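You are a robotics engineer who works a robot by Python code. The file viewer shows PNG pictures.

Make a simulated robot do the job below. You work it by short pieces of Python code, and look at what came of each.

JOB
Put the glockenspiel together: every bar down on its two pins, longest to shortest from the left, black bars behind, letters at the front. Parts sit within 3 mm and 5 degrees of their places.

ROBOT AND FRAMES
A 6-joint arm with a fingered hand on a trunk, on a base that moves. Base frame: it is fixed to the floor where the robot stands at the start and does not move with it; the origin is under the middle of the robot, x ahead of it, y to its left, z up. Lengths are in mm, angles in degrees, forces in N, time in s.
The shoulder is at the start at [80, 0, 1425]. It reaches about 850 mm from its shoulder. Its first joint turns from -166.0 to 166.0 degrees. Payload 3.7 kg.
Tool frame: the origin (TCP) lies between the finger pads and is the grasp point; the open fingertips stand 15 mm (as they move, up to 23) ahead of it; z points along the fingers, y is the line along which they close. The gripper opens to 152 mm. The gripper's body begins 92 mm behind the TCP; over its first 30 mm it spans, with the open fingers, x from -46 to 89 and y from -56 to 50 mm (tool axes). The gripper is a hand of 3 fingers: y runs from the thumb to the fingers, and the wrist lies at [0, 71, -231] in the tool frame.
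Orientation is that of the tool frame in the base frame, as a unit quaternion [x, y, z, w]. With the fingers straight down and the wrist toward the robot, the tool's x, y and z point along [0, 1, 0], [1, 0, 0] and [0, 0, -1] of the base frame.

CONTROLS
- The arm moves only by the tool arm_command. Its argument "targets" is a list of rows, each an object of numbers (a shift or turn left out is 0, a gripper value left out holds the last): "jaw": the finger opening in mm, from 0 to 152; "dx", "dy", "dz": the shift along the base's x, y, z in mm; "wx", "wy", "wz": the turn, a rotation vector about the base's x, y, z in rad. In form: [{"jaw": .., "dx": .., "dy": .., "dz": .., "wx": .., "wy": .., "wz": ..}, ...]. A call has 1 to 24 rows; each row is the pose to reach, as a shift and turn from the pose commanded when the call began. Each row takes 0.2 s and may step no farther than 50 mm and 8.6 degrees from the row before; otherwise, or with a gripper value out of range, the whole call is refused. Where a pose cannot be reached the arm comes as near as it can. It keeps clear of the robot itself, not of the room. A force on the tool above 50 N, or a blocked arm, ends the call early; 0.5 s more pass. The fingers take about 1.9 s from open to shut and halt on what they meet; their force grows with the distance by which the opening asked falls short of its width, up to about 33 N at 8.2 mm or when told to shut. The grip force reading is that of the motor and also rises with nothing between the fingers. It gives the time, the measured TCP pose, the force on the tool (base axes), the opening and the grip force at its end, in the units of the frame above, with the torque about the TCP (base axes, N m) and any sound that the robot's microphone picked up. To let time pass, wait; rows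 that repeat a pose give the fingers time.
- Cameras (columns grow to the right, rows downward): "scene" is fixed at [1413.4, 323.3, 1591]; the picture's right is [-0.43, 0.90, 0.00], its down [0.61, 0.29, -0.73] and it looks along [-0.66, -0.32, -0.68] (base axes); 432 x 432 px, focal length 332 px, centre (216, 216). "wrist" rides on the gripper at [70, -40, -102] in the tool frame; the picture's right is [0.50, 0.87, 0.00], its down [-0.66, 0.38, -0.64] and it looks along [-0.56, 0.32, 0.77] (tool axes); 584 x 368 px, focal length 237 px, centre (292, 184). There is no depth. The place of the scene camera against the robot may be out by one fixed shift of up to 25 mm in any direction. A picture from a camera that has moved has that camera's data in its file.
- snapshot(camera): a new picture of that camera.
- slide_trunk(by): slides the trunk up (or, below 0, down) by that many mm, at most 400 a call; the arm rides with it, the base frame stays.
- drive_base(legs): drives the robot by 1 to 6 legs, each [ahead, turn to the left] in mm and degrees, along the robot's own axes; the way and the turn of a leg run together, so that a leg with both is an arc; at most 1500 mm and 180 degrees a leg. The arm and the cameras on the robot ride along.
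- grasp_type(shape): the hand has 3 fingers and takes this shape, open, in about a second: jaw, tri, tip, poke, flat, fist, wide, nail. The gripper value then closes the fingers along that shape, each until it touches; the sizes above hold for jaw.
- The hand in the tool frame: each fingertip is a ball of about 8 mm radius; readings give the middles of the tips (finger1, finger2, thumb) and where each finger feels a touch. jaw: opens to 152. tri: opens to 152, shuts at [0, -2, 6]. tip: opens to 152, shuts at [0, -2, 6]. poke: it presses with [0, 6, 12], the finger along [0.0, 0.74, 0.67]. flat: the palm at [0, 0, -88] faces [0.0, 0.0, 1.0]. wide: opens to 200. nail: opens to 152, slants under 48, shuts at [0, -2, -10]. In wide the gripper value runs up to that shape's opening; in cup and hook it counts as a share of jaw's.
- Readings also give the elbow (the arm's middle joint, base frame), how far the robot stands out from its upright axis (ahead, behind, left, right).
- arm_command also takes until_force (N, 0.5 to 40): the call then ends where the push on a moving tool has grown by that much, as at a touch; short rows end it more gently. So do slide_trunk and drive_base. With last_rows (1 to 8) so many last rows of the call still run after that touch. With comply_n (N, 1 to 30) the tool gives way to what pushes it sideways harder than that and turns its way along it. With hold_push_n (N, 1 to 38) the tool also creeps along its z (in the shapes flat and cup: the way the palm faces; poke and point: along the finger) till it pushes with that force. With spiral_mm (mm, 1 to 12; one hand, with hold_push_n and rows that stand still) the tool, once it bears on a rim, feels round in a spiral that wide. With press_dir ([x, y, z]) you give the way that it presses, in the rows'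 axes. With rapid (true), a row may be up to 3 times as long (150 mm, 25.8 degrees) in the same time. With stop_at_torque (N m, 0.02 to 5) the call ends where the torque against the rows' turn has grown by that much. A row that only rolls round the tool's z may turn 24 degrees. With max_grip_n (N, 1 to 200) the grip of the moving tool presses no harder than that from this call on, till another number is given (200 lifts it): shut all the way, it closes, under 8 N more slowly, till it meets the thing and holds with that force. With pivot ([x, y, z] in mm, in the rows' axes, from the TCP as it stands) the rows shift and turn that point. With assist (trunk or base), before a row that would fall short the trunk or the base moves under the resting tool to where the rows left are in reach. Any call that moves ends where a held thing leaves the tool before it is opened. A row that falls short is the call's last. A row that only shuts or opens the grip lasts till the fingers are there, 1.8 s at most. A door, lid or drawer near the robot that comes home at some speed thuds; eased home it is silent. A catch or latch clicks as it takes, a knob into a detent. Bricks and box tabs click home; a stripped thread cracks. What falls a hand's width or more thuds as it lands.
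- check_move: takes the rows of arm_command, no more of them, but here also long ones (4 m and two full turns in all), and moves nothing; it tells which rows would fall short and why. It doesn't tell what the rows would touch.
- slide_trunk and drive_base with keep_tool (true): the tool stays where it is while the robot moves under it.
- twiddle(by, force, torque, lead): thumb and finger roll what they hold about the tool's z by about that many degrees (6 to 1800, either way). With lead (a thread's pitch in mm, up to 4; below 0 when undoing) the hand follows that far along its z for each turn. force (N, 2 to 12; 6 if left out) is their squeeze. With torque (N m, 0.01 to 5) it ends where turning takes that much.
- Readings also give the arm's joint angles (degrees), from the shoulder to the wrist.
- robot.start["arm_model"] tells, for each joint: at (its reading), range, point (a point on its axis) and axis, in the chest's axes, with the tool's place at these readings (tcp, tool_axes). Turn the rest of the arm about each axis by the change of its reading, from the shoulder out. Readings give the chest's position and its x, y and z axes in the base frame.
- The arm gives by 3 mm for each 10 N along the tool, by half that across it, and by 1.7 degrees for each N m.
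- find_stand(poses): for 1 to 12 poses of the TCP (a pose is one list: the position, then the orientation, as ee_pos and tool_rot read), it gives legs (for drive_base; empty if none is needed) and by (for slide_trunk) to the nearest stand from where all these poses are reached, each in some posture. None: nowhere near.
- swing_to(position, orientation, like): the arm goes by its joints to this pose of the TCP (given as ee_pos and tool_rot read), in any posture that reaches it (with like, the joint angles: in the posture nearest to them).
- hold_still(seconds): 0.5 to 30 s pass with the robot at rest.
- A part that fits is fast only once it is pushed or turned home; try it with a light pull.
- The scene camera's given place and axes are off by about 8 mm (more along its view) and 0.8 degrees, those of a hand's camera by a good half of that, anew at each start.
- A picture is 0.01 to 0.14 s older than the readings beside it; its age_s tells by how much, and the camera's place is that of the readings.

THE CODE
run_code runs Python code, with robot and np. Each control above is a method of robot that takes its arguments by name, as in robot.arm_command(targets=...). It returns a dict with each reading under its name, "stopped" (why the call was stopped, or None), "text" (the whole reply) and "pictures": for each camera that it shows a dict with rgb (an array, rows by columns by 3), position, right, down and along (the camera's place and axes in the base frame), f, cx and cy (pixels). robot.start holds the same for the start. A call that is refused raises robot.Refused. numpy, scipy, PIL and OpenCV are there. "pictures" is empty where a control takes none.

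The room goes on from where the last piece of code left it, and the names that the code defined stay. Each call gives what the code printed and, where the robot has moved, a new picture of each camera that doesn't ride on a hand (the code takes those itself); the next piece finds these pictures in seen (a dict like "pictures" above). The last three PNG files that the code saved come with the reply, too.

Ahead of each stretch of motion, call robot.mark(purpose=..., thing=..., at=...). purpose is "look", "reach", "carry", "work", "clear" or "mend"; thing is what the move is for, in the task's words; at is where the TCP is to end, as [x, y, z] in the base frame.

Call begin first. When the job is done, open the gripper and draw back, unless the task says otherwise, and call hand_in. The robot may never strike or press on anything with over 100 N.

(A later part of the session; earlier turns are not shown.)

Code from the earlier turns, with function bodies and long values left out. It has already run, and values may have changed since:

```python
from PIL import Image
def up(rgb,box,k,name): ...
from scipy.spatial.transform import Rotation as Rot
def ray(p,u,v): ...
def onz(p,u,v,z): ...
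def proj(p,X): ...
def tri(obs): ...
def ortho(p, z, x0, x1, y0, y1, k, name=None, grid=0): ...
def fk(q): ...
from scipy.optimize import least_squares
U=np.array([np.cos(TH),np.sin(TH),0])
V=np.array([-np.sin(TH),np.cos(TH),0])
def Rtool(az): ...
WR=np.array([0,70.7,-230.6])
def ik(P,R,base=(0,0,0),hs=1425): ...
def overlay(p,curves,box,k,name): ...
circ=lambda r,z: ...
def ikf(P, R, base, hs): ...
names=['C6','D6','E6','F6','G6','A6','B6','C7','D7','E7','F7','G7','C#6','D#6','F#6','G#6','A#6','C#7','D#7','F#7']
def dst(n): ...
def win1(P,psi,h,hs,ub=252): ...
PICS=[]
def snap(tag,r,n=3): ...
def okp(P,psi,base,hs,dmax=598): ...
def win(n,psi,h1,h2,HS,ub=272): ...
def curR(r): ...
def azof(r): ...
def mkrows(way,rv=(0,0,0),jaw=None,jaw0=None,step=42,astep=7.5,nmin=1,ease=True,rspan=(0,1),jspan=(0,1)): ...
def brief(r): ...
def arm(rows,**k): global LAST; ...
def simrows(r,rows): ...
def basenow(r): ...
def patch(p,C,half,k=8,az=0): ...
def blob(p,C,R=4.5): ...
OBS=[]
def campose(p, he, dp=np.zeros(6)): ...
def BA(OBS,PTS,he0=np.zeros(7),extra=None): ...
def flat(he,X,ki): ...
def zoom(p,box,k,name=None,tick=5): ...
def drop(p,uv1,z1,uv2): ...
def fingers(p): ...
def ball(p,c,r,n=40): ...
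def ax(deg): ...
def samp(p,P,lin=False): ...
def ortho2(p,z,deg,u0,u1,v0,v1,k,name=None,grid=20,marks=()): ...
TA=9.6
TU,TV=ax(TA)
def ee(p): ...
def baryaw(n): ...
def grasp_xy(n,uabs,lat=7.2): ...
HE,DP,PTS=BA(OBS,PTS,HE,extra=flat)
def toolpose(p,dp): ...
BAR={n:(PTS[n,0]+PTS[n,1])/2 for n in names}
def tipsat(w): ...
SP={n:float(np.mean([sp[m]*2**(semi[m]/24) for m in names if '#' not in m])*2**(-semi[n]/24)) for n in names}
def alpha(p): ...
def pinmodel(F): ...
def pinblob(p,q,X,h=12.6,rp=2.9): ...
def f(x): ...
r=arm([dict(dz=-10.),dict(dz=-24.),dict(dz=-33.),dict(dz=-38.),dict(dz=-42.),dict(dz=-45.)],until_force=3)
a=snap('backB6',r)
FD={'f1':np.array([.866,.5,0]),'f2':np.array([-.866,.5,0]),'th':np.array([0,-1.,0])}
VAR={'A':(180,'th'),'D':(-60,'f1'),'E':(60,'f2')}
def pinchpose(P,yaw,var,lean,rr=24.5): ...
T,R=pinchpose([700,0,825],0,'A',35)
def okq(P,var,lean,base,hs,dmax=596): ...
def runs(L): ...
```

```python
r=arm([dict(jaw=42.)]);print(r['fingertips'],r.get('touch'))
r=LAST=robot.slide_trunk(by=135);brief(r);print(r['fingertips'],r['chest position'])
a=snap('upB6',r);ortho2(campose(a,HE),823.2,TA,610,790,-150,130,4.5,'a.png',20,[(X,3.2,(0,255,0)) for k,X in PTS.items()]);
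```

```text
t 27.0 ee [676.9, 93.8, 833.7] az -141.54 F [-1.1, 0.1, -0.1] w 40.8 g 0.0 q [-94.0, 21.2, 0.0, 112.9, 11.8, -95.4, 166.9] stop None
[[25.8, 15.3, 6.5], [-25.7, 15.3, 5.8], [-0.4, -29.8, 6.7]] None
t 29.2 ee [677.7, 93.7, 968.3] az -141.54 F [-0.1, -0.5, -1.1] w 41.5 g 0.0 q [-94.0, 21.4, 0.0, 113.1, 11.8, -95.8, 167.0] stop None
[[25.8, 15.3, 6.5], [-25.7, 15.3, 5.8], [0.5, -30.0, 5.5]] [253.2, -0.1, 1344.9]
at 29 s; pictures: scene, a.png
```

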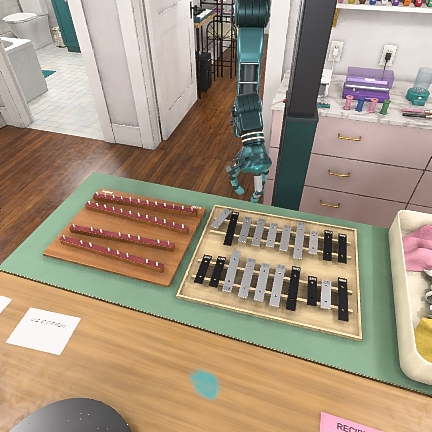

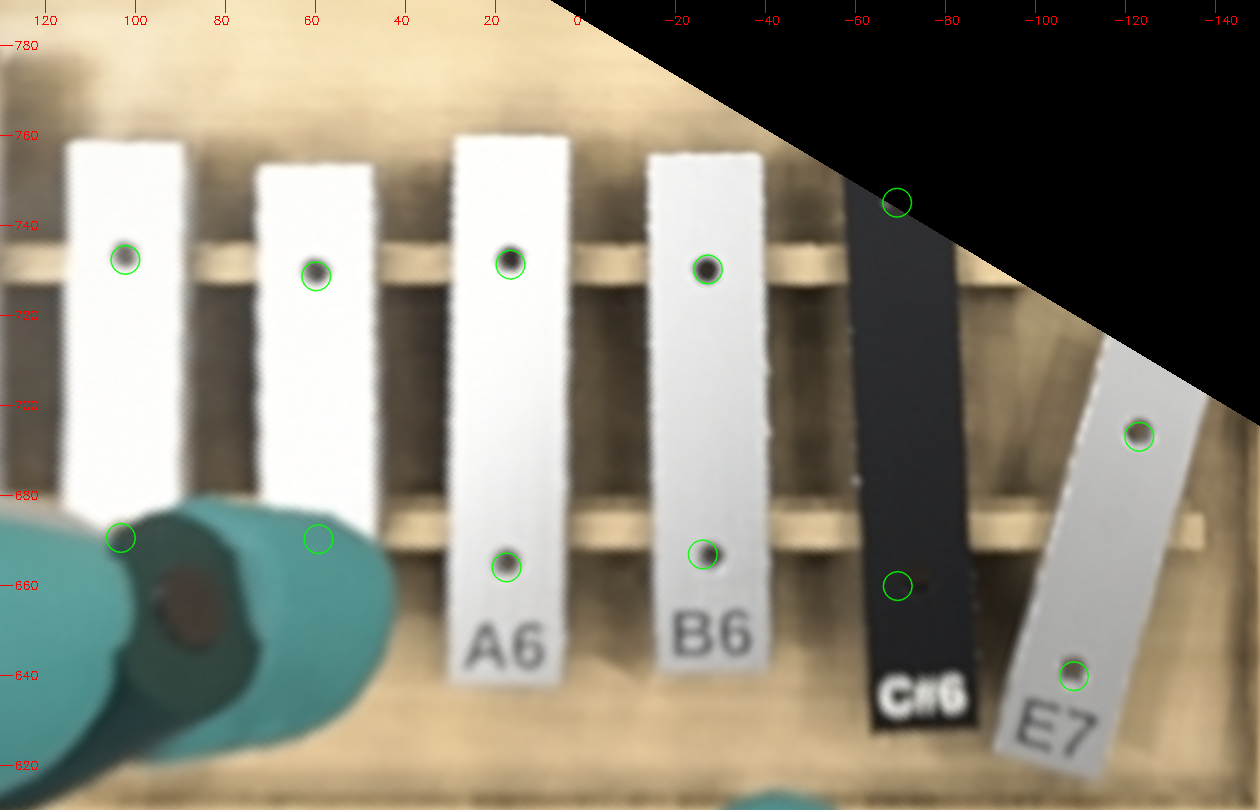

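```python
q=campose(a,HE)
bb={k:blob(q,PTS[k],4.8)[0] for k in [('A6',0),('A6',1),('D7',1),('C7',1),('B6',0),('B6',1)]}
ZT=823.15
off=np.mean([onz(q,*bb[k],ZT)-PTS[k] for k in list(bb)[:4]],0);print(off)
POSE={n:[BAR[n].copy(),baryaw(n)] for n in names}
h_=[onz(q,*bb['B6',j],ZT)-off for j in (0,1)];POSE['B6']=[(h_[0]+h_[1])/2,np.degrees(np.arctan2(*(h_[1]-h_[0])[[1,0]]))];print(POSE['B6'])
POSE['C#6']=[BAR['C#6']-TV*2.2,baryaw('C#6')+3]
LEAN=38
def relrv(R1,R0): return Rot.from_matrix(R1@R0.T).as_rotvec()
T,R=pinchpose(POSE['B6'][0]+[0,0,2+20],POSE['B6'][1],'D',LEAN)
D=T-ee(a);s=np.linspace(0,1,30)[1:]
way=np.stack([D[0]*s,D[1]*s,D[2]*(.6*s+.4*s**3)],1)
rows=mkrows(way,relrv(R,curR(r)),jaw=33,astep=8.2)
for x in simrows(r,rows):print(x)
print(robot.check_move(targets=rows)['text'])
```

```text
[ 1.15840085  0.19169351 -0.05177812]
[array([691.90729673,  89.0299933 , 823.20177812]), np.float64(10.545474301889456)]
(398, [-94, 21, 0, 113, 13, -95, 164])
(399, [-94, 20, 0, 112, 15, -93, 157])
(400, [-94, 18, 0, 112, 17, -92, 149])
(402, [-94, 17, 0, 112, 19, -90, 141])
(404, [-94, 15, 0, 111, 21, -89, 133])
(406, [-94, 14, 0, 111, 23, -89, 124])
(408, [-93, 13, 0, 110, 26, -88, 115])
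(411, [-93, 11, 0, 109, 27, -88, 107])
(415, [-92, 10, 0, 108, 29, -88, 98])
(419, [-92, 9, 0, 107, 30, -89, 88])
(424, [-91, 8, 0, 106, 32, -89, 79])
(430, [-90, 7, 0, 104, 32, -90, 70])
(436, [-89, 7, 0, 103, 33, -90, 61])
(438, [-89, 7, 0, 102, 33, -91, 58])
every row is in reach
fingertips at the last pose, as now bent (base frame): [[724.0, 95.0, 871.0], [694.0, 63.0, 843.0], [684.0, 114.0, 844.0]]
at 29 s; pictures: scene
```

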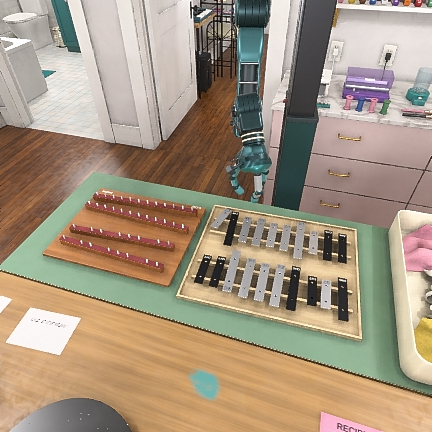

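```python
robot.mark(purpose='reach',thing='bar B6',at=(T-[0,0,20]).round().tolist())
r=arm(rows);print(r['fingertips'],r['elbow'],T)
a=snap('pre2B6',r);q=campose(a,HE)
overlay(q,[(ball(q,c,8),(255,0,0)) for c in fingers(q)]+[(np.array(list(PTS.values())+h_),(0,255,0))],(0,0,584,368),2,'a.png');
overlay(q,[(ball(q,c,8),(255,0,0)) for c in fingers(q)]+[(np.array(list(PTS.values())+h_),(0,255,0))],(190,80,410,260),5,'b.png');
```

```text
t 32.5 ee [698.3, 90.1, 857.5] az -54.84 F [-0.1, -0.1, -0.3] w 31.1 g 0.2 q [-88.9, 6.2, 0.0, 102.5, 32.7, -90.4, 58.3] stop None
[[20.9, 12.0, 5.8], [-20.5, 12.0, 6.7], [-0.2, -25.2, 6.2]] [346.7, -59.2, 1009.1] [697.8866814   90.14295791 857.31392764]
at 32 s; pictures: scene, a.png, b.png
```

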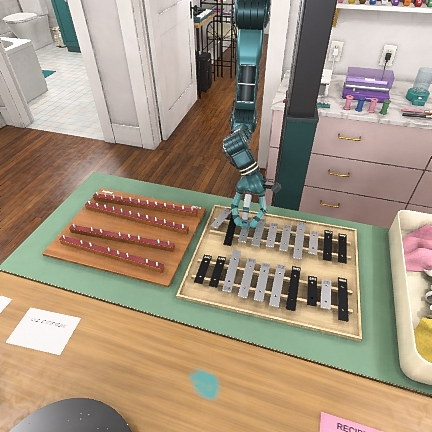

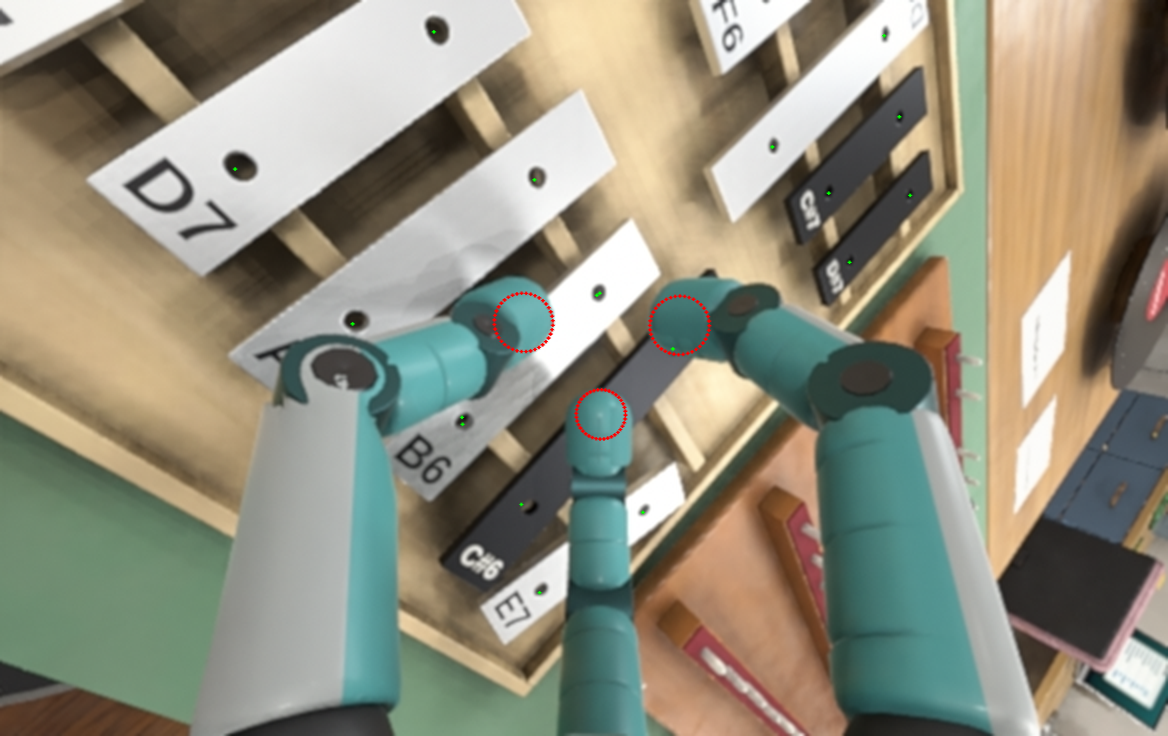

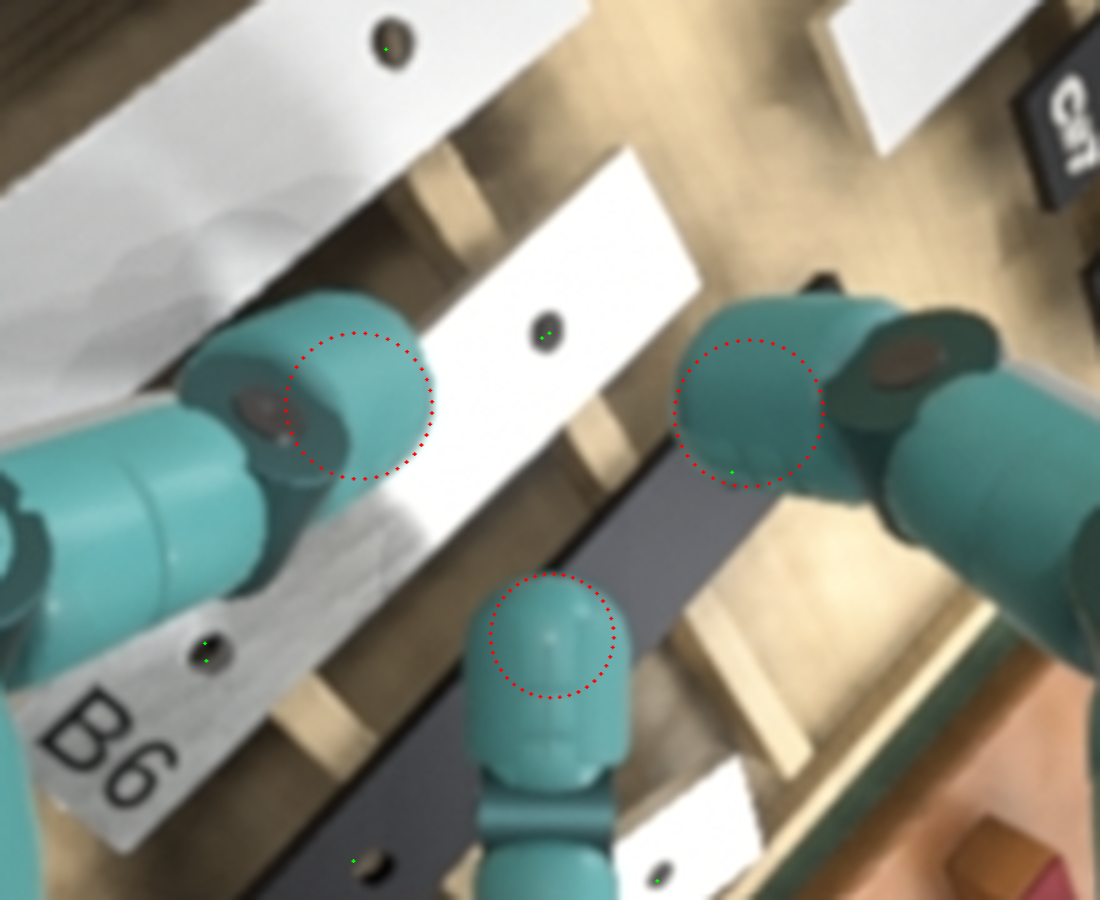

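```python
for ip,keys in ((len(PICS)-1,[('A6',0),('A6',1),('D7',0),('D7',1),('D6',0),('D6',1),('E7',0),('E7',1),('F6',0)]),(len(PICS)-2,[('A6',0),('A6',1),('D7',1),('C7',1),('E7',0),('E7',1),('C6',1)])):
    q=campose(PICS[ip],HE)
    for k in keys:
        b=blob(q,PTS[k],4.8)
        if b is None: continue
        e=b[0]-proj(q,PTS[k]);good=b[2]<.2*b[1]/1.7 and np.abs(e).max()<3.5
        print(ip,k,e.round(1),round(b[1]),round(b[2],1),good)
        if good: OBS.append((ip,k,*b[0],.35 if k[0]!='E7' else .8))
HE,DP,PTS=BA(OBS,PTS,HE,extra=flat)
ZT=PTS['A6',0][2];print('top',ZT)
ip=len(PICS)-1;q=campose(PICS[ip],HE,DP[ip])
h_=[onz(q,*blob(q,x,4.8)[0],ZT) for x in h_];POSE['B6']=[(h_[0]+h_[1])/2,np.degrees(np.arctan2(*(h_[1]-h_[0])[[1,0]]))];print(POSE['B6'],np.linalg.norm(h_[0]-h_[1]),SP['B6'])
Tn,Rn=toolpose(PICS[ip],DP[ip]);a_,b_=ax(POSE['B6'][1])
for nm,t_ in zip(('f1','f2','th'),PICS[ip]['tips']):
    X=Tn+Rn@(t_+1.65*FD[nm])-POSE['B6'][0];print(nm,round(X@a_,1),round(X@b_,1),round(X[2],1))
```

```text
13 ('A6', 0) [ 1.7 -1.5] 258 40.5 False
13 ('A6', 1) [ 1.4 -1.2] 330 2.9 True
13 ('D7', 0) [ 2.8 -1.3] 358 3.6 True
13 ('D6', 0) [ 0.7 -0.6] 300 2.0 True
13 ('D6', 1) [ 0.6 -0.7] 318 1.2 True
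13 ('E7', 0) [ 0.9 -1.5] 302 3.4 True
13 ('E7', 1) [ 0.6 -1.1] 300 0.6 True
12 ('A6', 0) [-0.5 -1. ] 259 4.3 True
12 ('A6', 1) [-0.8 -1.2] 362 0.6 True
12 ('D7', 1) [-0.8 -0.9] 303 0.6 True
12 ('C7', 1) [-0.8 -0.8] 250 0.7 True
12 ('E7', 0) [-0.7 -1.3] 163 2.3 True
12 ('E7', 1) [-0.6 -1.4] 216 2.8 True
12 ('C6', 1) [-1.  -0.5] 208 0.9 True
he [ 4.13 -6.09 -1.32] [ 0.58 -0.2  -0.15] 0.0 sd [0.57 0.71 1.36] [0.09 0.08 0.18] 0.0021
1 tray0 38 rms 0.14 [ 0.1  0.2 -0.1] [0.02 0.05 0.02]
2 sweep1 17 rms 0.22 [-0.2 -0.1  0.1] [0.01 0.02 0.05]
4 overB6 27 rms 0.18 [ 0.2  0.4 -0.3] [ 0.05 -0.01 -0.  ]
5 nearB6 12 rms 0.13 [ 0.6 -0.2  0.1] [ 0.02 -0.02 -0.01]
6 preB6 8 rms 0.09 [ 0.5 -0.  -0.3] [-0.04 -0.06 -0.01]
7 preB6b 7 rms 0.18 [-0.4 -0.1  0.1] [-0.01  0.06 -0.04]
12 upB6 7 rms 0.11 [-0.5 -0.   0. ] [-0.03  0.07 -0.01]
13 pre2B6 6 rms 0.08 [-0.2 -0.   0.3] [-0.02  0.01  0.01]
top 824.3009578803303
[array([692.02097682,  89.29306303, 824.30095788]), np.float64(10.190652854772807)] 63.59953758661721 63.62391385250666
f1 29.6 0.5 44.3
f2 0.3 -21.9 19.8
th -1.3 23.3 19.6
at 32 s; pictures: none, as the robot has not moved
```

```python
d=a_*.5-b_*.7
r=arm([dict(dx=d[0],dy=d[1],dz=z) for z in (-5.,-10.,-14.,-16.5,-18.)],until_force=3);print(r['fingertips'],r.get('touch'))
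a=snap('at2B6',r);zoom(a,(190,80,410,260),5,'a.png',10);
```

```text
t 33.9 ee [698.5, 87.8, 839.0] az -54.95 F [0.1, -0.1, 1.2] w 31.1 g 0.0 q [-88.6, 5.9, 0.0, 98.9, 32.8, -87.2, 56.0] stop None
[[20.9, 12.0, 5.8], [-20.5, 12.0, 6.7], [-0.2, -25.2, 6.2]] [None, [-32.5, 17.6, 5.0], None]
at 34 s; pictures: scene, a.png
```

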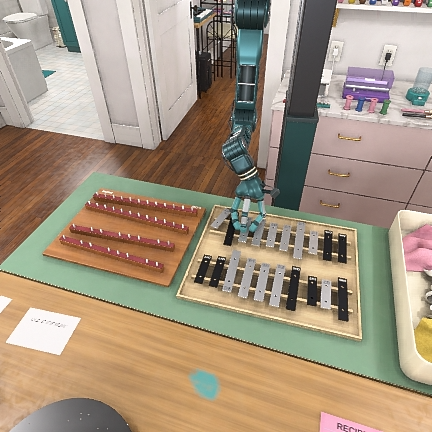

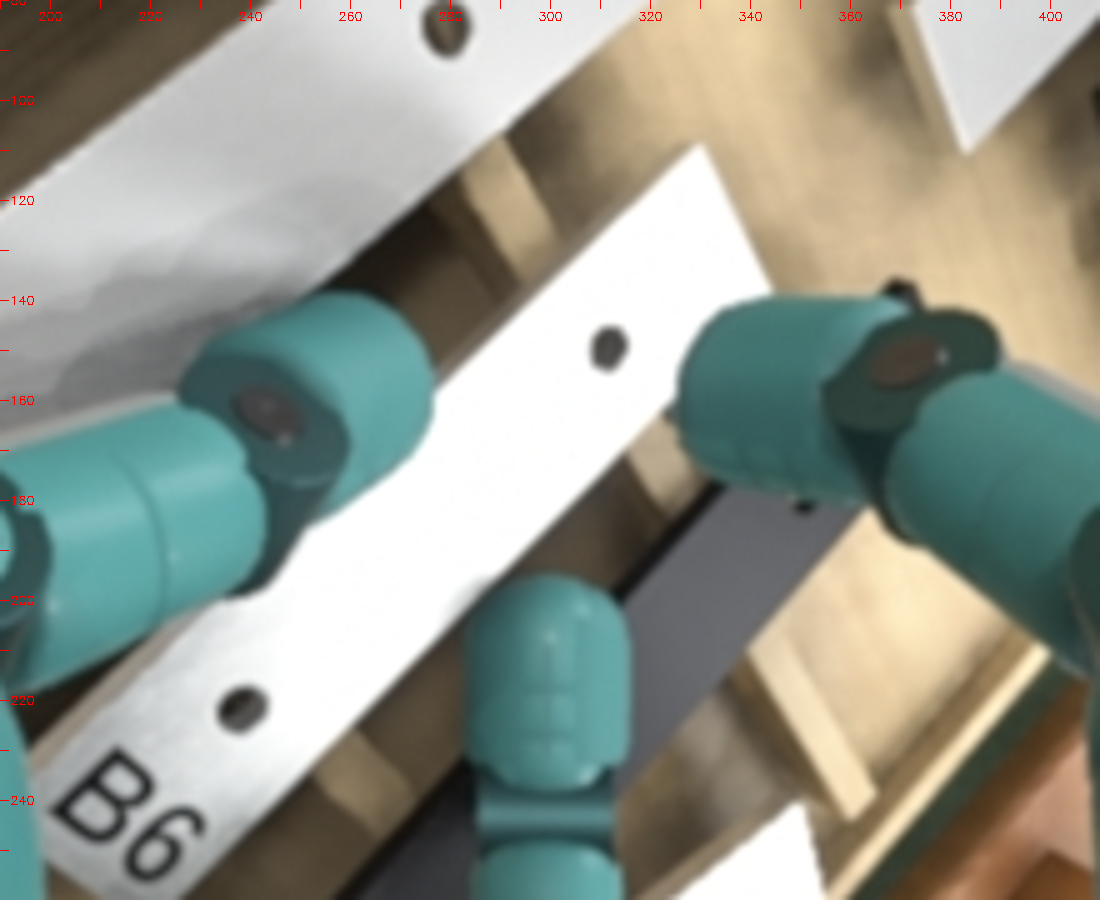

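```python
r=arm([dict(jaw=21.)],max_grip_n=14);print(r['fingertips'],r.get('touch'))
a=snap('grip2B6',r);A1_=zoom(a,(190,80,410,280),4,None,10)
print(r['wrist_torque'])
Image.fromarray(A1_).save('a.png')
```

```text
t 34.7 ee [698.5, 87.6, 839.1] az -54.95 F [0.3, -0.5, 1.2] w 24.7 g 6.0 q [-88.6, 5.9, 0.0, 98.9, 32.8, -87.3, 56.0] stop None
[[10.6, 6.3, 2.8], [-14.7, 9.4, 4.9], [0.5, -17.6, 4.7]] [None, [-16.5, 3.6, 14.4], [-5.4, -19.2, 12.4]]
[0.03, -0.02, 0.02]
at 35 s; pictures: scene, a.png
```

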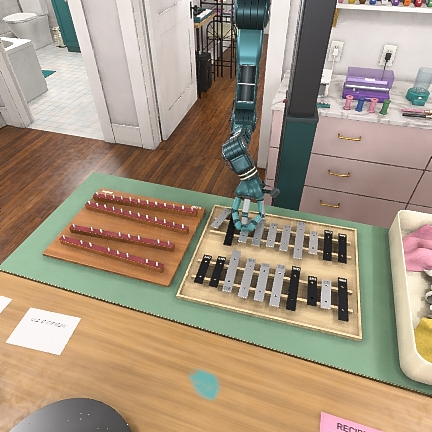

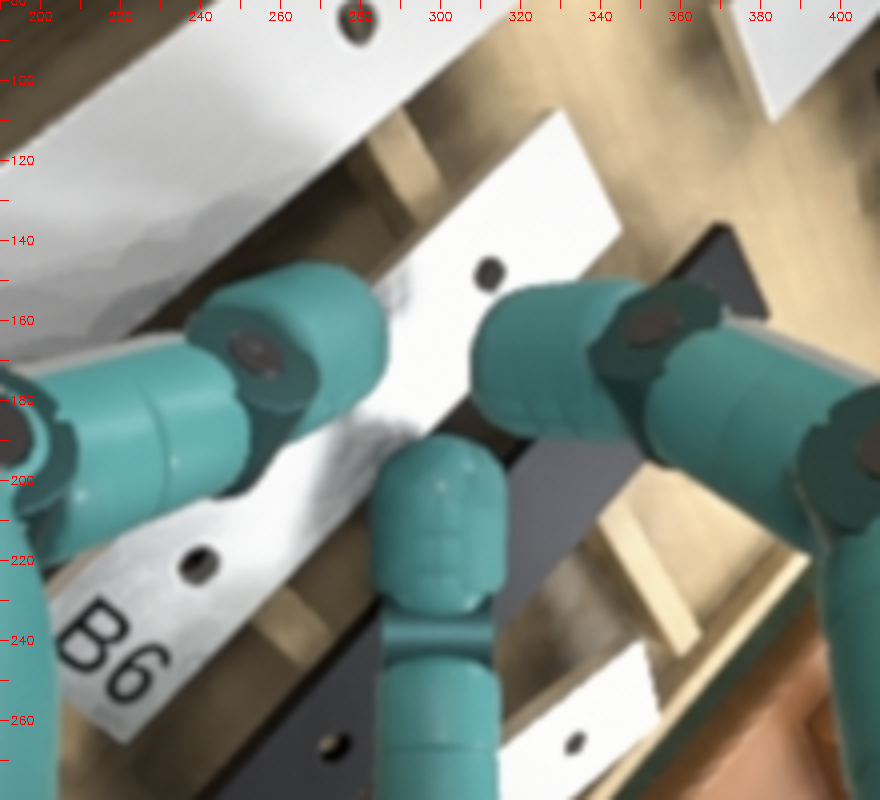

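```python
def inbar(r,n):
    a_,b_=ax(POSE[n][1]);R=curR(r);f=lambda t:None if t is None else ((np.array(r['ee_pos'])+R@t-POSE[n][0])@np.stack([a_,b_,[0,0,1]],1)).round(1).tolist()
    print('tips',[f(t) for t in r['fingertips']],'touch',[f(t) for t in (r.get('touch') or [])])
inbar(r,'B6')
robot.mark(purpose='carry',thing='bar B6',at=[772,-287,864])
r=arm([dict(dz=3.),dict(dz=8.)]);print(r['fingertips'],r.get('touch'));inbar(r,'B6')
a=snap('lift2B6',r);zoom(a,(190,80,410,280),4,'a.png',10);
```

```text
tips [[17.5, -2.9, 20.2], [2.9, -18.3, 5.9], [2.3, 12.7, 6.0]] touch [None, [5.3, -14.1, -4.3], [2.4, 11.1, -3.7]]
t 35.5 ee [697.4, 89.1, 846.4] az -54.95 F [0.5, 0.5, -0.8] w 25.6 g 6.0 q [-88.6, 6.0, 0.0, 100.5, 32.8, -88.8, 56.9] stop None
[[10.2, 5.7, 1.9], [-14.6, 7.7, 4.5], [0.5, -17.6, 4.7]] [None, [-15.1, 3.2, 12.7], [-5.9, -20.1, 14.2]]
tips [[15.6, -0.9, 27.8], [1.3, -15.1, 13.1], [1.5, 14.3, 13.3]] touch [None, [4.2, -11.4, 5.0], [2.0, 13.3, 1.6]]
at 36 s; pictures: scene, a.png
```

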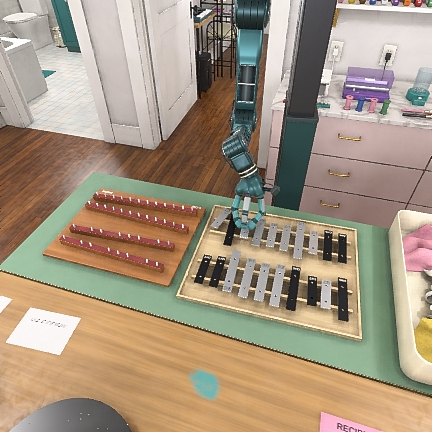

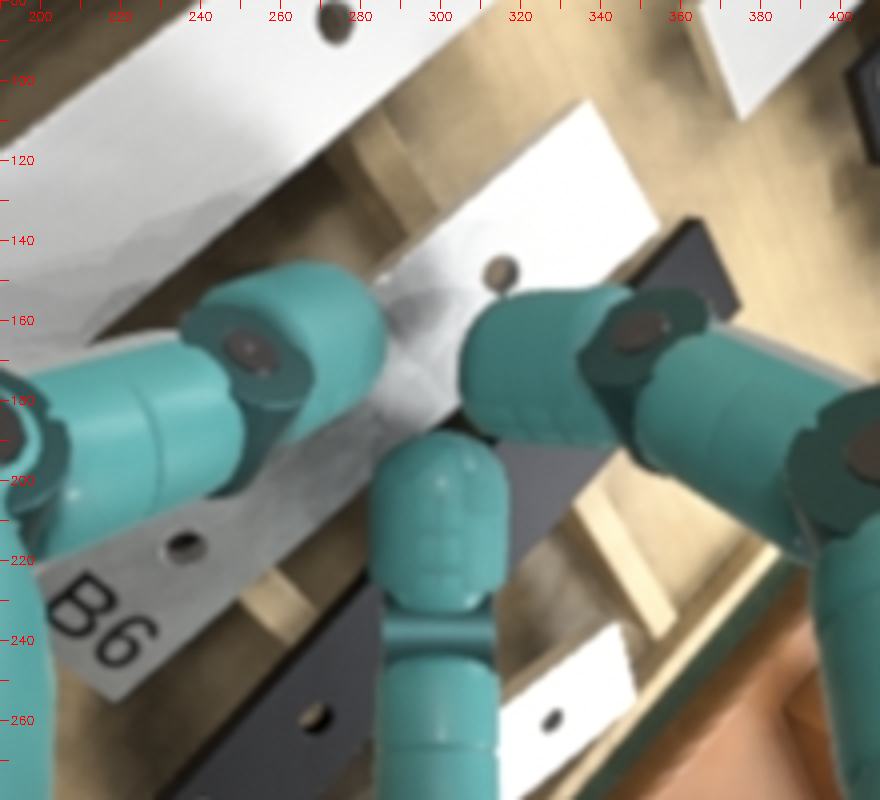

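```python
WB=24.6;TB=4.2
LEN={n:SP[n]/0.552 for n in names};print(LEN['B6'],LEN['C6'],LEN['G7'])
def barpts(n,x):
    R=Rot.from_euler('ZYX',x[3:6],degrees=True).as_matrix();L=LEN[n]/2;S=SP[n]/2;W=WB/2
    P={'h0':(-S,0,0),'h1':(S,0,0),'fl':(L,W,0),'fr':(L,-W,0),'nl':(-L,W,0),'nr':(-L,-W,0)}
    return {k:x[:3]+R@np.array(v) for k,v in P.items()}
for ip,ob in ((-2,{'h0':(239.6,221.3),'h1':(312.4,148.3),'fl':(330.3,106.5),'fr':(345.8,137.3),'nr':(221,266.3)}),(-1,{'h0':(236.3,217),'h1':(315.2,148.2),'fl':(337.3,104.6),'fr':(355.3,136.8),'nr':(218.5,256)})):
    q=campose(PICS[ip],HE)
    s=least_squares(lambda x:np.concatenate([proj(q,barpts('B6',x)[k])-v for k,v in ob.items()]),np.r_[POSE['B6'][0],10,0,0]);print((s.x-np.r_[POSE['B6'][0],0,0,0]).round(1),np.abs(s.fun).max().round(2))
zoom(PICS[-1],(215,120,375,260),8,'a.png',10);
print(np.mean([robot.check_move(targets=[{'dz':0}])['stopped'] is None]))
```

```text
115.26071350091786 158.36287772320787 91.4824889309811
[ 0.6 -0.5  0.6 10.9  0.4 -2. ] 0.39
[ -1.1   1.3   7.4  13.2 -11.1  -5.3] 0.28
1.0
at 36 s; pictures: scene, a.png
```

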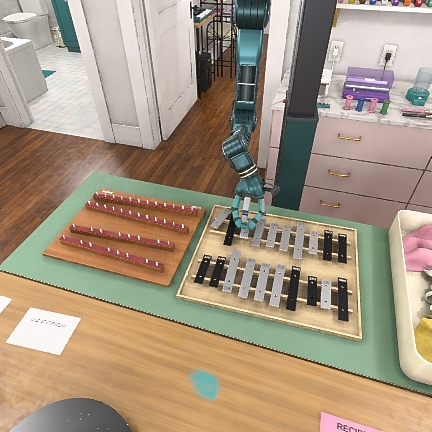

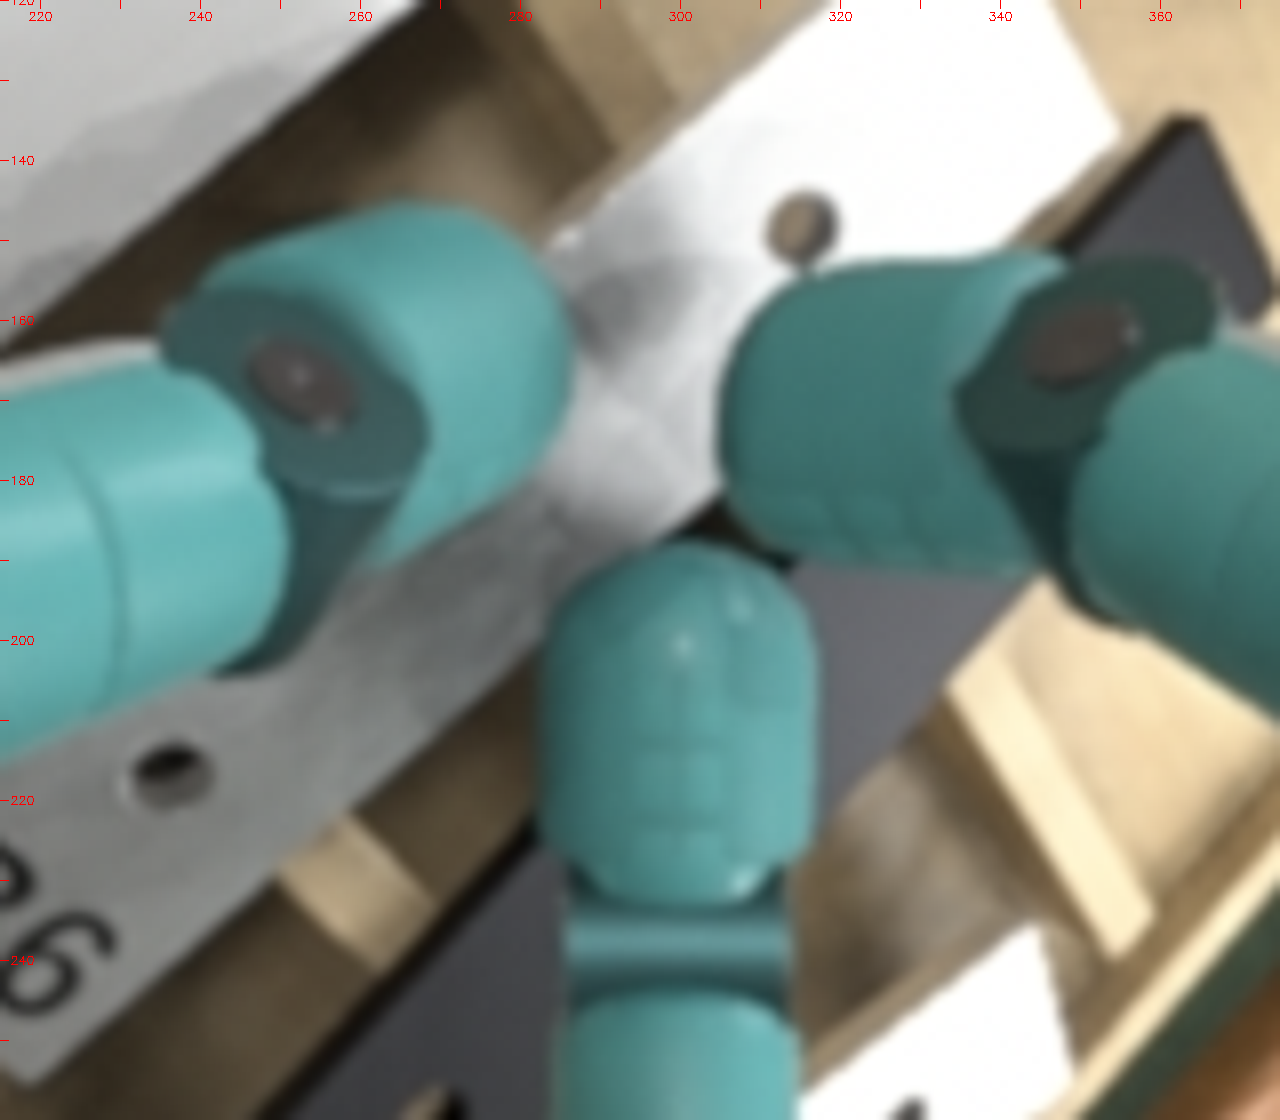

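```python
robot.mark(purpose='mend',thing='bar B6',at=[698,89,839])
r=arm([dict(dz=-4.),dict(dz=-7.5),dict(dz=-7.5,jaw=31.)],max_grip_n=200);print(r['fingertips'],r.get('touch'))
a_,b_=ax(POSE['B6'][1])
T=POSE['B6'][0]+b_*7+[0,0,62];R=Rtool(POSE['B6'][1]-150)
D=T-np.array(r['ee_pos']);s=np.linspace(0,1,30)[1:]
way=np.stack([D[0]*s**2,D[1]*s**2,D[2]*np.sin(s*np.pi/2)],1)
rows=mkrows(way,relrv(R,curR(r)),astep=8.4,rspan=(.25,1));print(len(rows),simrows(r,rows)[-1],robot.check_move(targets=rows)['text'])
```

```text
t 36.6 ee [699.3, 89.1, 840.2] az -54.92 F [-0.1, 0.5, 0.0] w 32.0 g 0.0 q [-88.6, 5.9, 0.0, 99.0, 32.8, -87.4, 56.1] stop None
[[19.9, 10.3, 4.6], [-19.3, 12.0, 5.9], [-0.2, -22.9, 5.9]] [None, None, [-5.8, -19.6, 9.9]]
17 (446, [-93, 17, 0, 100, 13, -79, 161]) every row is in reach
fingertips at the last pose, as now bent (base frame): [[694.0, 74.0, 881.0], [667.0, 104.0, 880.0], [707.0, 111.0, 880.0]]
at 37 s; pictures: scene
```

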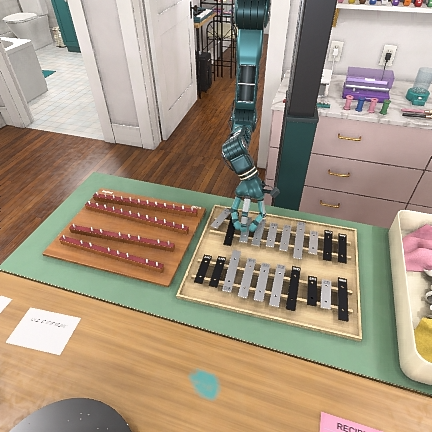

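```python
r=arm(rows)
a=snap('up2B6',r)
r=LAST=robot.grasp_type(shape='nail');print(r['text'])
a2=snap('nailopen',r);up(a2['rgb'],(0,0,584,368),2,'a.png')
```

```text
t 40.4 ee [690.3, 96.7, 886.0] az -139.95 F [-1.6, 0.7, -0.1] w 31.7 g 0.0 q [-93.5, 17.1, 0.0, 99.8, 13.3, -79.3, 161.5] stop None
clock: 41.3
ee_pos: [690.3, 96.5, 886.0]
tool_rot: [0.907, -0.421, -0.001, 0.002]
ft_force: [-0.3, 0.0, 0.3]
wrist_torque: [0.01, -0.01, 0.0]
gripper_width: 140.1
grip_force: 0.0
shape: nail
fingertips: [[71.9, 41.5, 6.1], [-72.0, 41.7, 6.7], [0.3, -83.4, 6.2]]
joint angles: [-93.5, 17.1, 0.0, 99.9, 13.3, -79.3, 161.4]
elbow: [399.6, -31.5, 1031.7]
trunk travel left (down, up): [-706.0, 134.0]
robot x, y, heading: [256.4, 0.5, -74.1]
stands out: [268.0, 268.0, 538.0, 304.0]
chest position: [253.2, -0.1, 1344.9]
chest axes: [[0.2769, -0.9609, 0.0], [0.9609, 0.2769, -0.0001], [0.0001, 0.0, 1.0]]
stops so far: 1
at 41 s; pictures: scene, a.png
```

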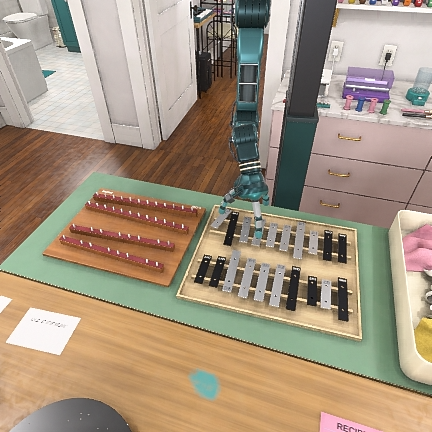

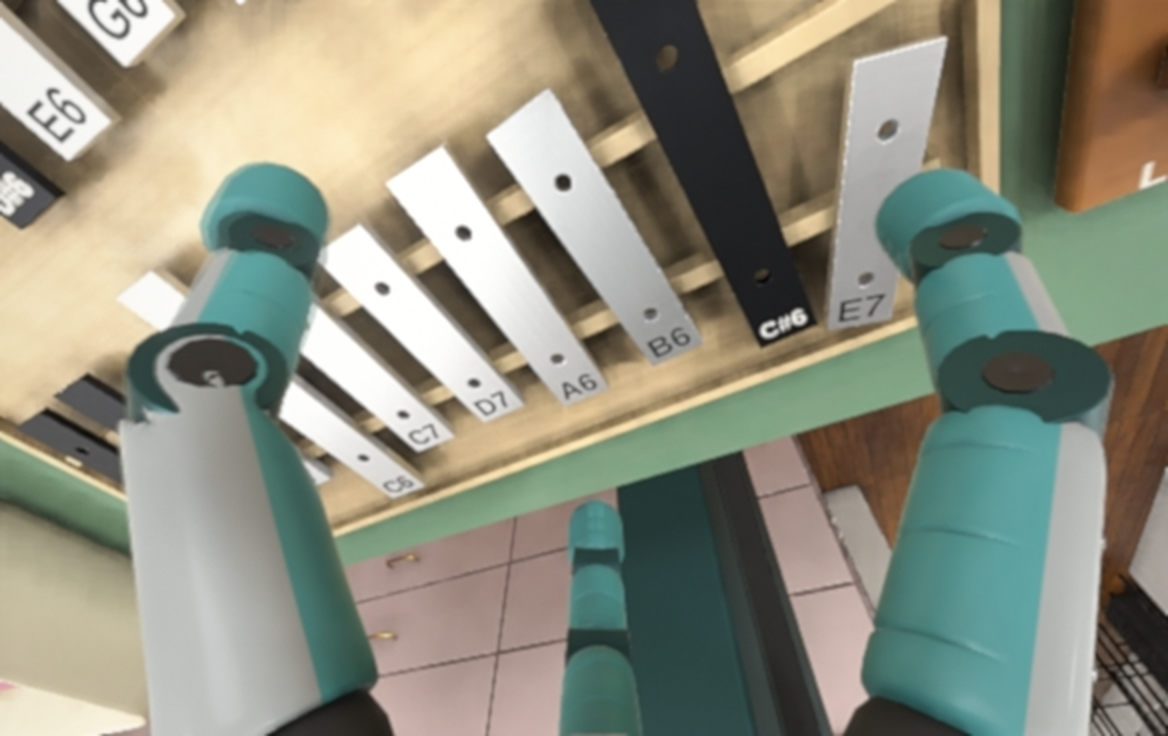

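```python
def locate(p,keys,R=4.8,verbose=True,src=None):
    """camera correction from known holes"""
    q=campose(p,HE);ob=[]
    for k in keys:
        X=(src or PTS)[k];b=blob(q,X,R)
        if b is None: continue
        if b[2]<.2*b[1]/1.7 and np.abs(b[0]-proj(q,X)).max()<5 and b[1]>60: ob.append((X,b[0]))
    if not ob: return np.zeros(6)
    X=np.array([o[0] for o in ob]);uv=np.array([o[1] for o in ob])
    s=least_squares(lambda d:np.r_[d/np.r_[[.6]*3,[.0015]*3],((proj(campose(p,HE,d),X)-uv)/.35).ravel()],np.zeros(6),loss='soft_l1',x_scale='jac')
    if verbose: print('located on',len(ob),s.x[:3].round(2),'rms',(s.fun[6:].std()*.35).round(2))
    return s.x
def holepose(q,n):
    a_,b_=ax(POSE[n][1]);h=[onz(q,*blob(q,np.r_[POSE[n][0][:2],ZT]+a_*s*SP[n]/2,4.8)[0],ZT) for s in(-1,1)]
    return [(h[0]+h[1])/2,np.degrees(np.arctan2(*(h[1]-h[0])[[1,0]]))],np.linalg.norm(h[0]-h[1])-SP[n]
dp=locate(a2,[(n,j) for n in ('D7','C7','C6','E7') for j in (0,1)]);q=campose(a2,HE,dp)
for n in ('B6','A6','C#6'):
    P_,e=holepose(q,n);print(n,P_,e,POSE[n]);POSE[n]=P_
Tn,Rn=toolpose(a2,dp)
a_,b_=ax(POSE['B6'][1]);T=POSE['B6'][0]+b_*7;T[2]=856;D=T-Tn
robot.mark(purpose='reach',thing='bar B6',at=(T-[0,0,25]).round().tolist())
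rows=mkrows([D],relrv(Rtool(POSE['B6'][1]-150),Rn),jaw=42,nmin=9)
r=arm(rows);print(r['fingertips'])
a=snap('nailpre',r);q=campose(a,HE)
overlay(q,[(ball(q,c,8),(255,0,0)) for c in fingers(q)],(170,80,430,280),5,'a.png');
```

```text
located on 6 [-0.56  0.75 -0.25] rms 0.1
B6 [array([692.47021896,  89.97906819, 824.30095788]), np.float64(13.376198241557683)] -0.4081550855027629 [array([692.02097682,  89.29306303, 824.30095788]), np.float64(10.190652854772807)]
A6 [array([685.31539185, 133.17679879, 824.30095788]), np.float64(8.810851090273326)] -0.12038104997533594 [array([684.93903824, 133.08095875, 823.19674153]), np.float64(8.8529009221932)]
C#6 [array([705.52478638,  46.04514693, 824.30095788]), np.float64(12.060541494918157)] -0.7056913739427131 [array([704.46291999,  46.49863991, 823.13294438]), np.float64(12.697565487425631)]
t 43.8 ee [691.0, 95.8, 855.8] az -136.52 F [-0.4, 0.5, -0.2] w 45.2 g 8.4 q [-92.9, 15.7, 0.0, 95.1, 16.0, -74.1, 156.3] stop None
[[24.4, 13.8, -10.0], [-24.0, 14.2, -10.3], [-0.2, -33.1, -6.4]]
at 44 s; pictures: scene, a.png
```

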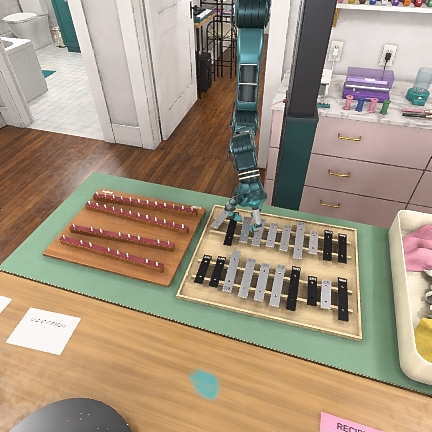

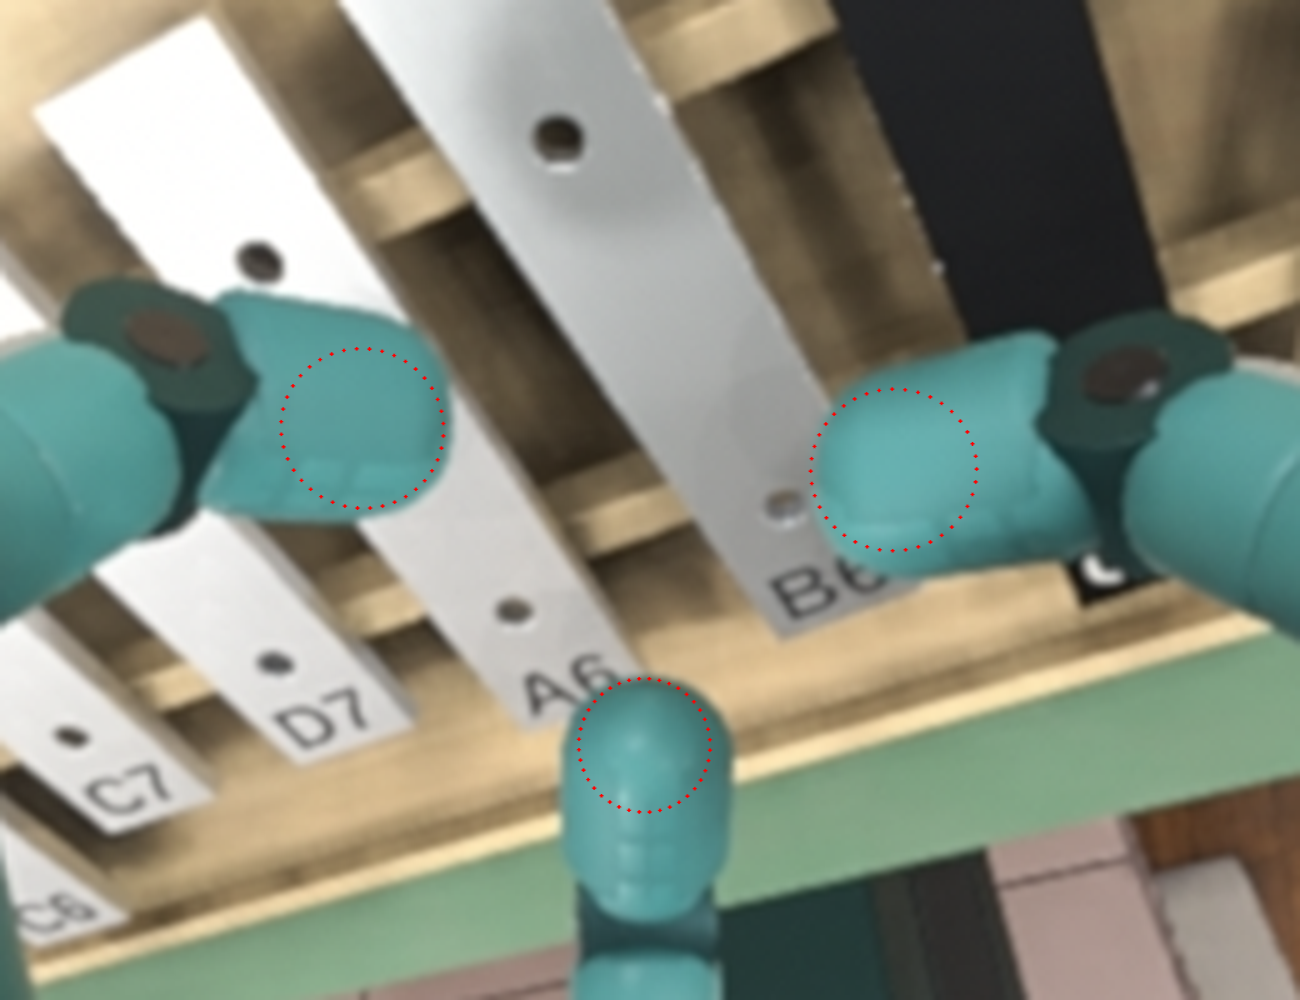

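```python
dp=locate(a,[(n,j) for n in ('D7','C7','C6','E7','A6') for j in (0,1)]);Tn,Rn=toolpose(a,dp)
T=POSE['B6'][0]+b_*7.7;T[2]=ZT+4-10;D=T-Tn;print(D)
r=arm([dict(dx=D[0]*f_,dy=D[1]*f_,dz=z,jaw=37.) for f_,z in((.4,-6.),(.8,-14.),(1,-21.),(1,-26.),(1,-30.),(1,-33.),(1,-35.5),(1,D[2]))],until_force=2.5);print(r['fingertips'],r.get('touch'));inbar(r,'B6')
a=snap('nailat',r);zoom(a,(170,20,430,280),4,'a.png',10);
```

```text
located on 5 [-0.38  0.25 -0.26] rms 0.08
[  1.05112704   1.14086357 -37.68711388]
t 46.0 ee [690.7, 97.7, 818.5] az -136.52 F [0.6, -0.2, 0.9] w 35.0 g 0.1 q [-93.0, 15.1, 0.0, 87.7, 16.8, -66.3, 154.0] stop None
[[23.5, 12.7, -10.0], [-23.1, 12.9, -9.4], [-0.1, -26.8, -10.5]] None
tips [[0.9, -18.8, 4.2], [-22.7, 21.4, 3.6], [23.2, 21.4, 4.7]] touch []
at 46 s; pictures: scene, a.png
```

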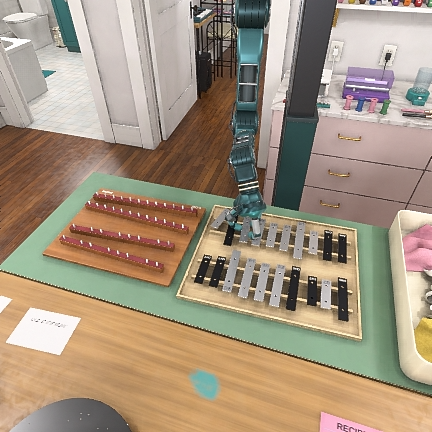

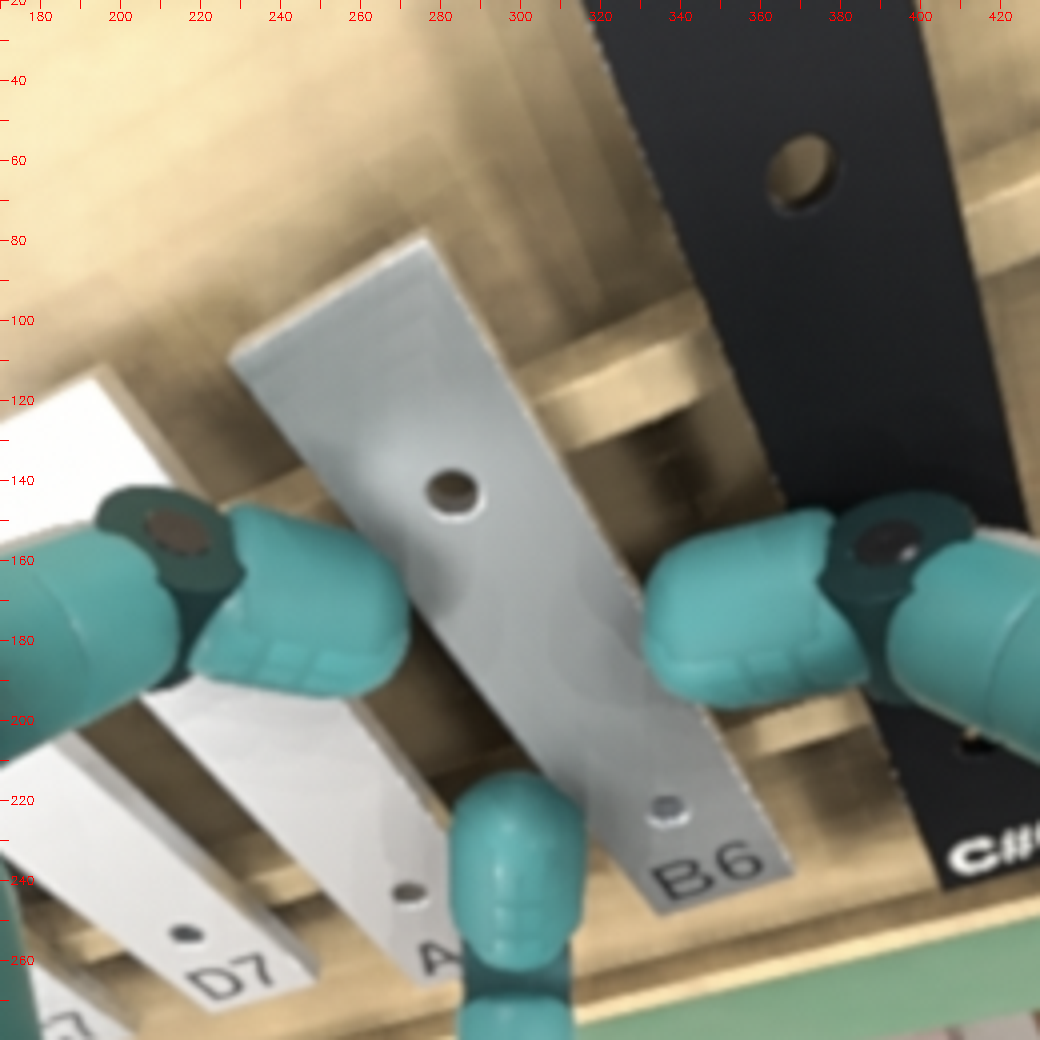

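```python
r=arm([dict(dz=-1.),dict(dz=-2.),dict(dz=-3.)],until_force=2);print(r['fingertips'],r.get('touch'));inbar(r,'B6')
a=snap('nailat2',r);zoom(a,(170,20,430,280),4,'a.png',10);
```

```text
t 47.3 ee [691.5, 97.1, 818.2] az -136.67 F [0.1, -0.1, 0.8] w 36.5 g 0.1 q [-93.0, 15.0, 0.0, 87.6, 16.8, -66.2, 154.0] stop stopped in row 3: the force on the tool changed by as much as was asked; the commanded pose now lies on the row's line, as far along as the tool got
[[23.5, 12.7, -10.0], [-23.1, 12.9, -9.4], [-0.1, -26.8, -10.5]] [[30.6, 18.5, -5.9], None, [-3.1, -38.4, -5.2]]
tips [[1.4, -19.6, 3.9], [-22.0, 20.7, 3.3], [23.9, 20.6, 4.4]] touch [[-0.1, -28.6, -0.3], None, [32.4, 29.0, -0.8]]
at 47 s; pictures: scene, a.png
```

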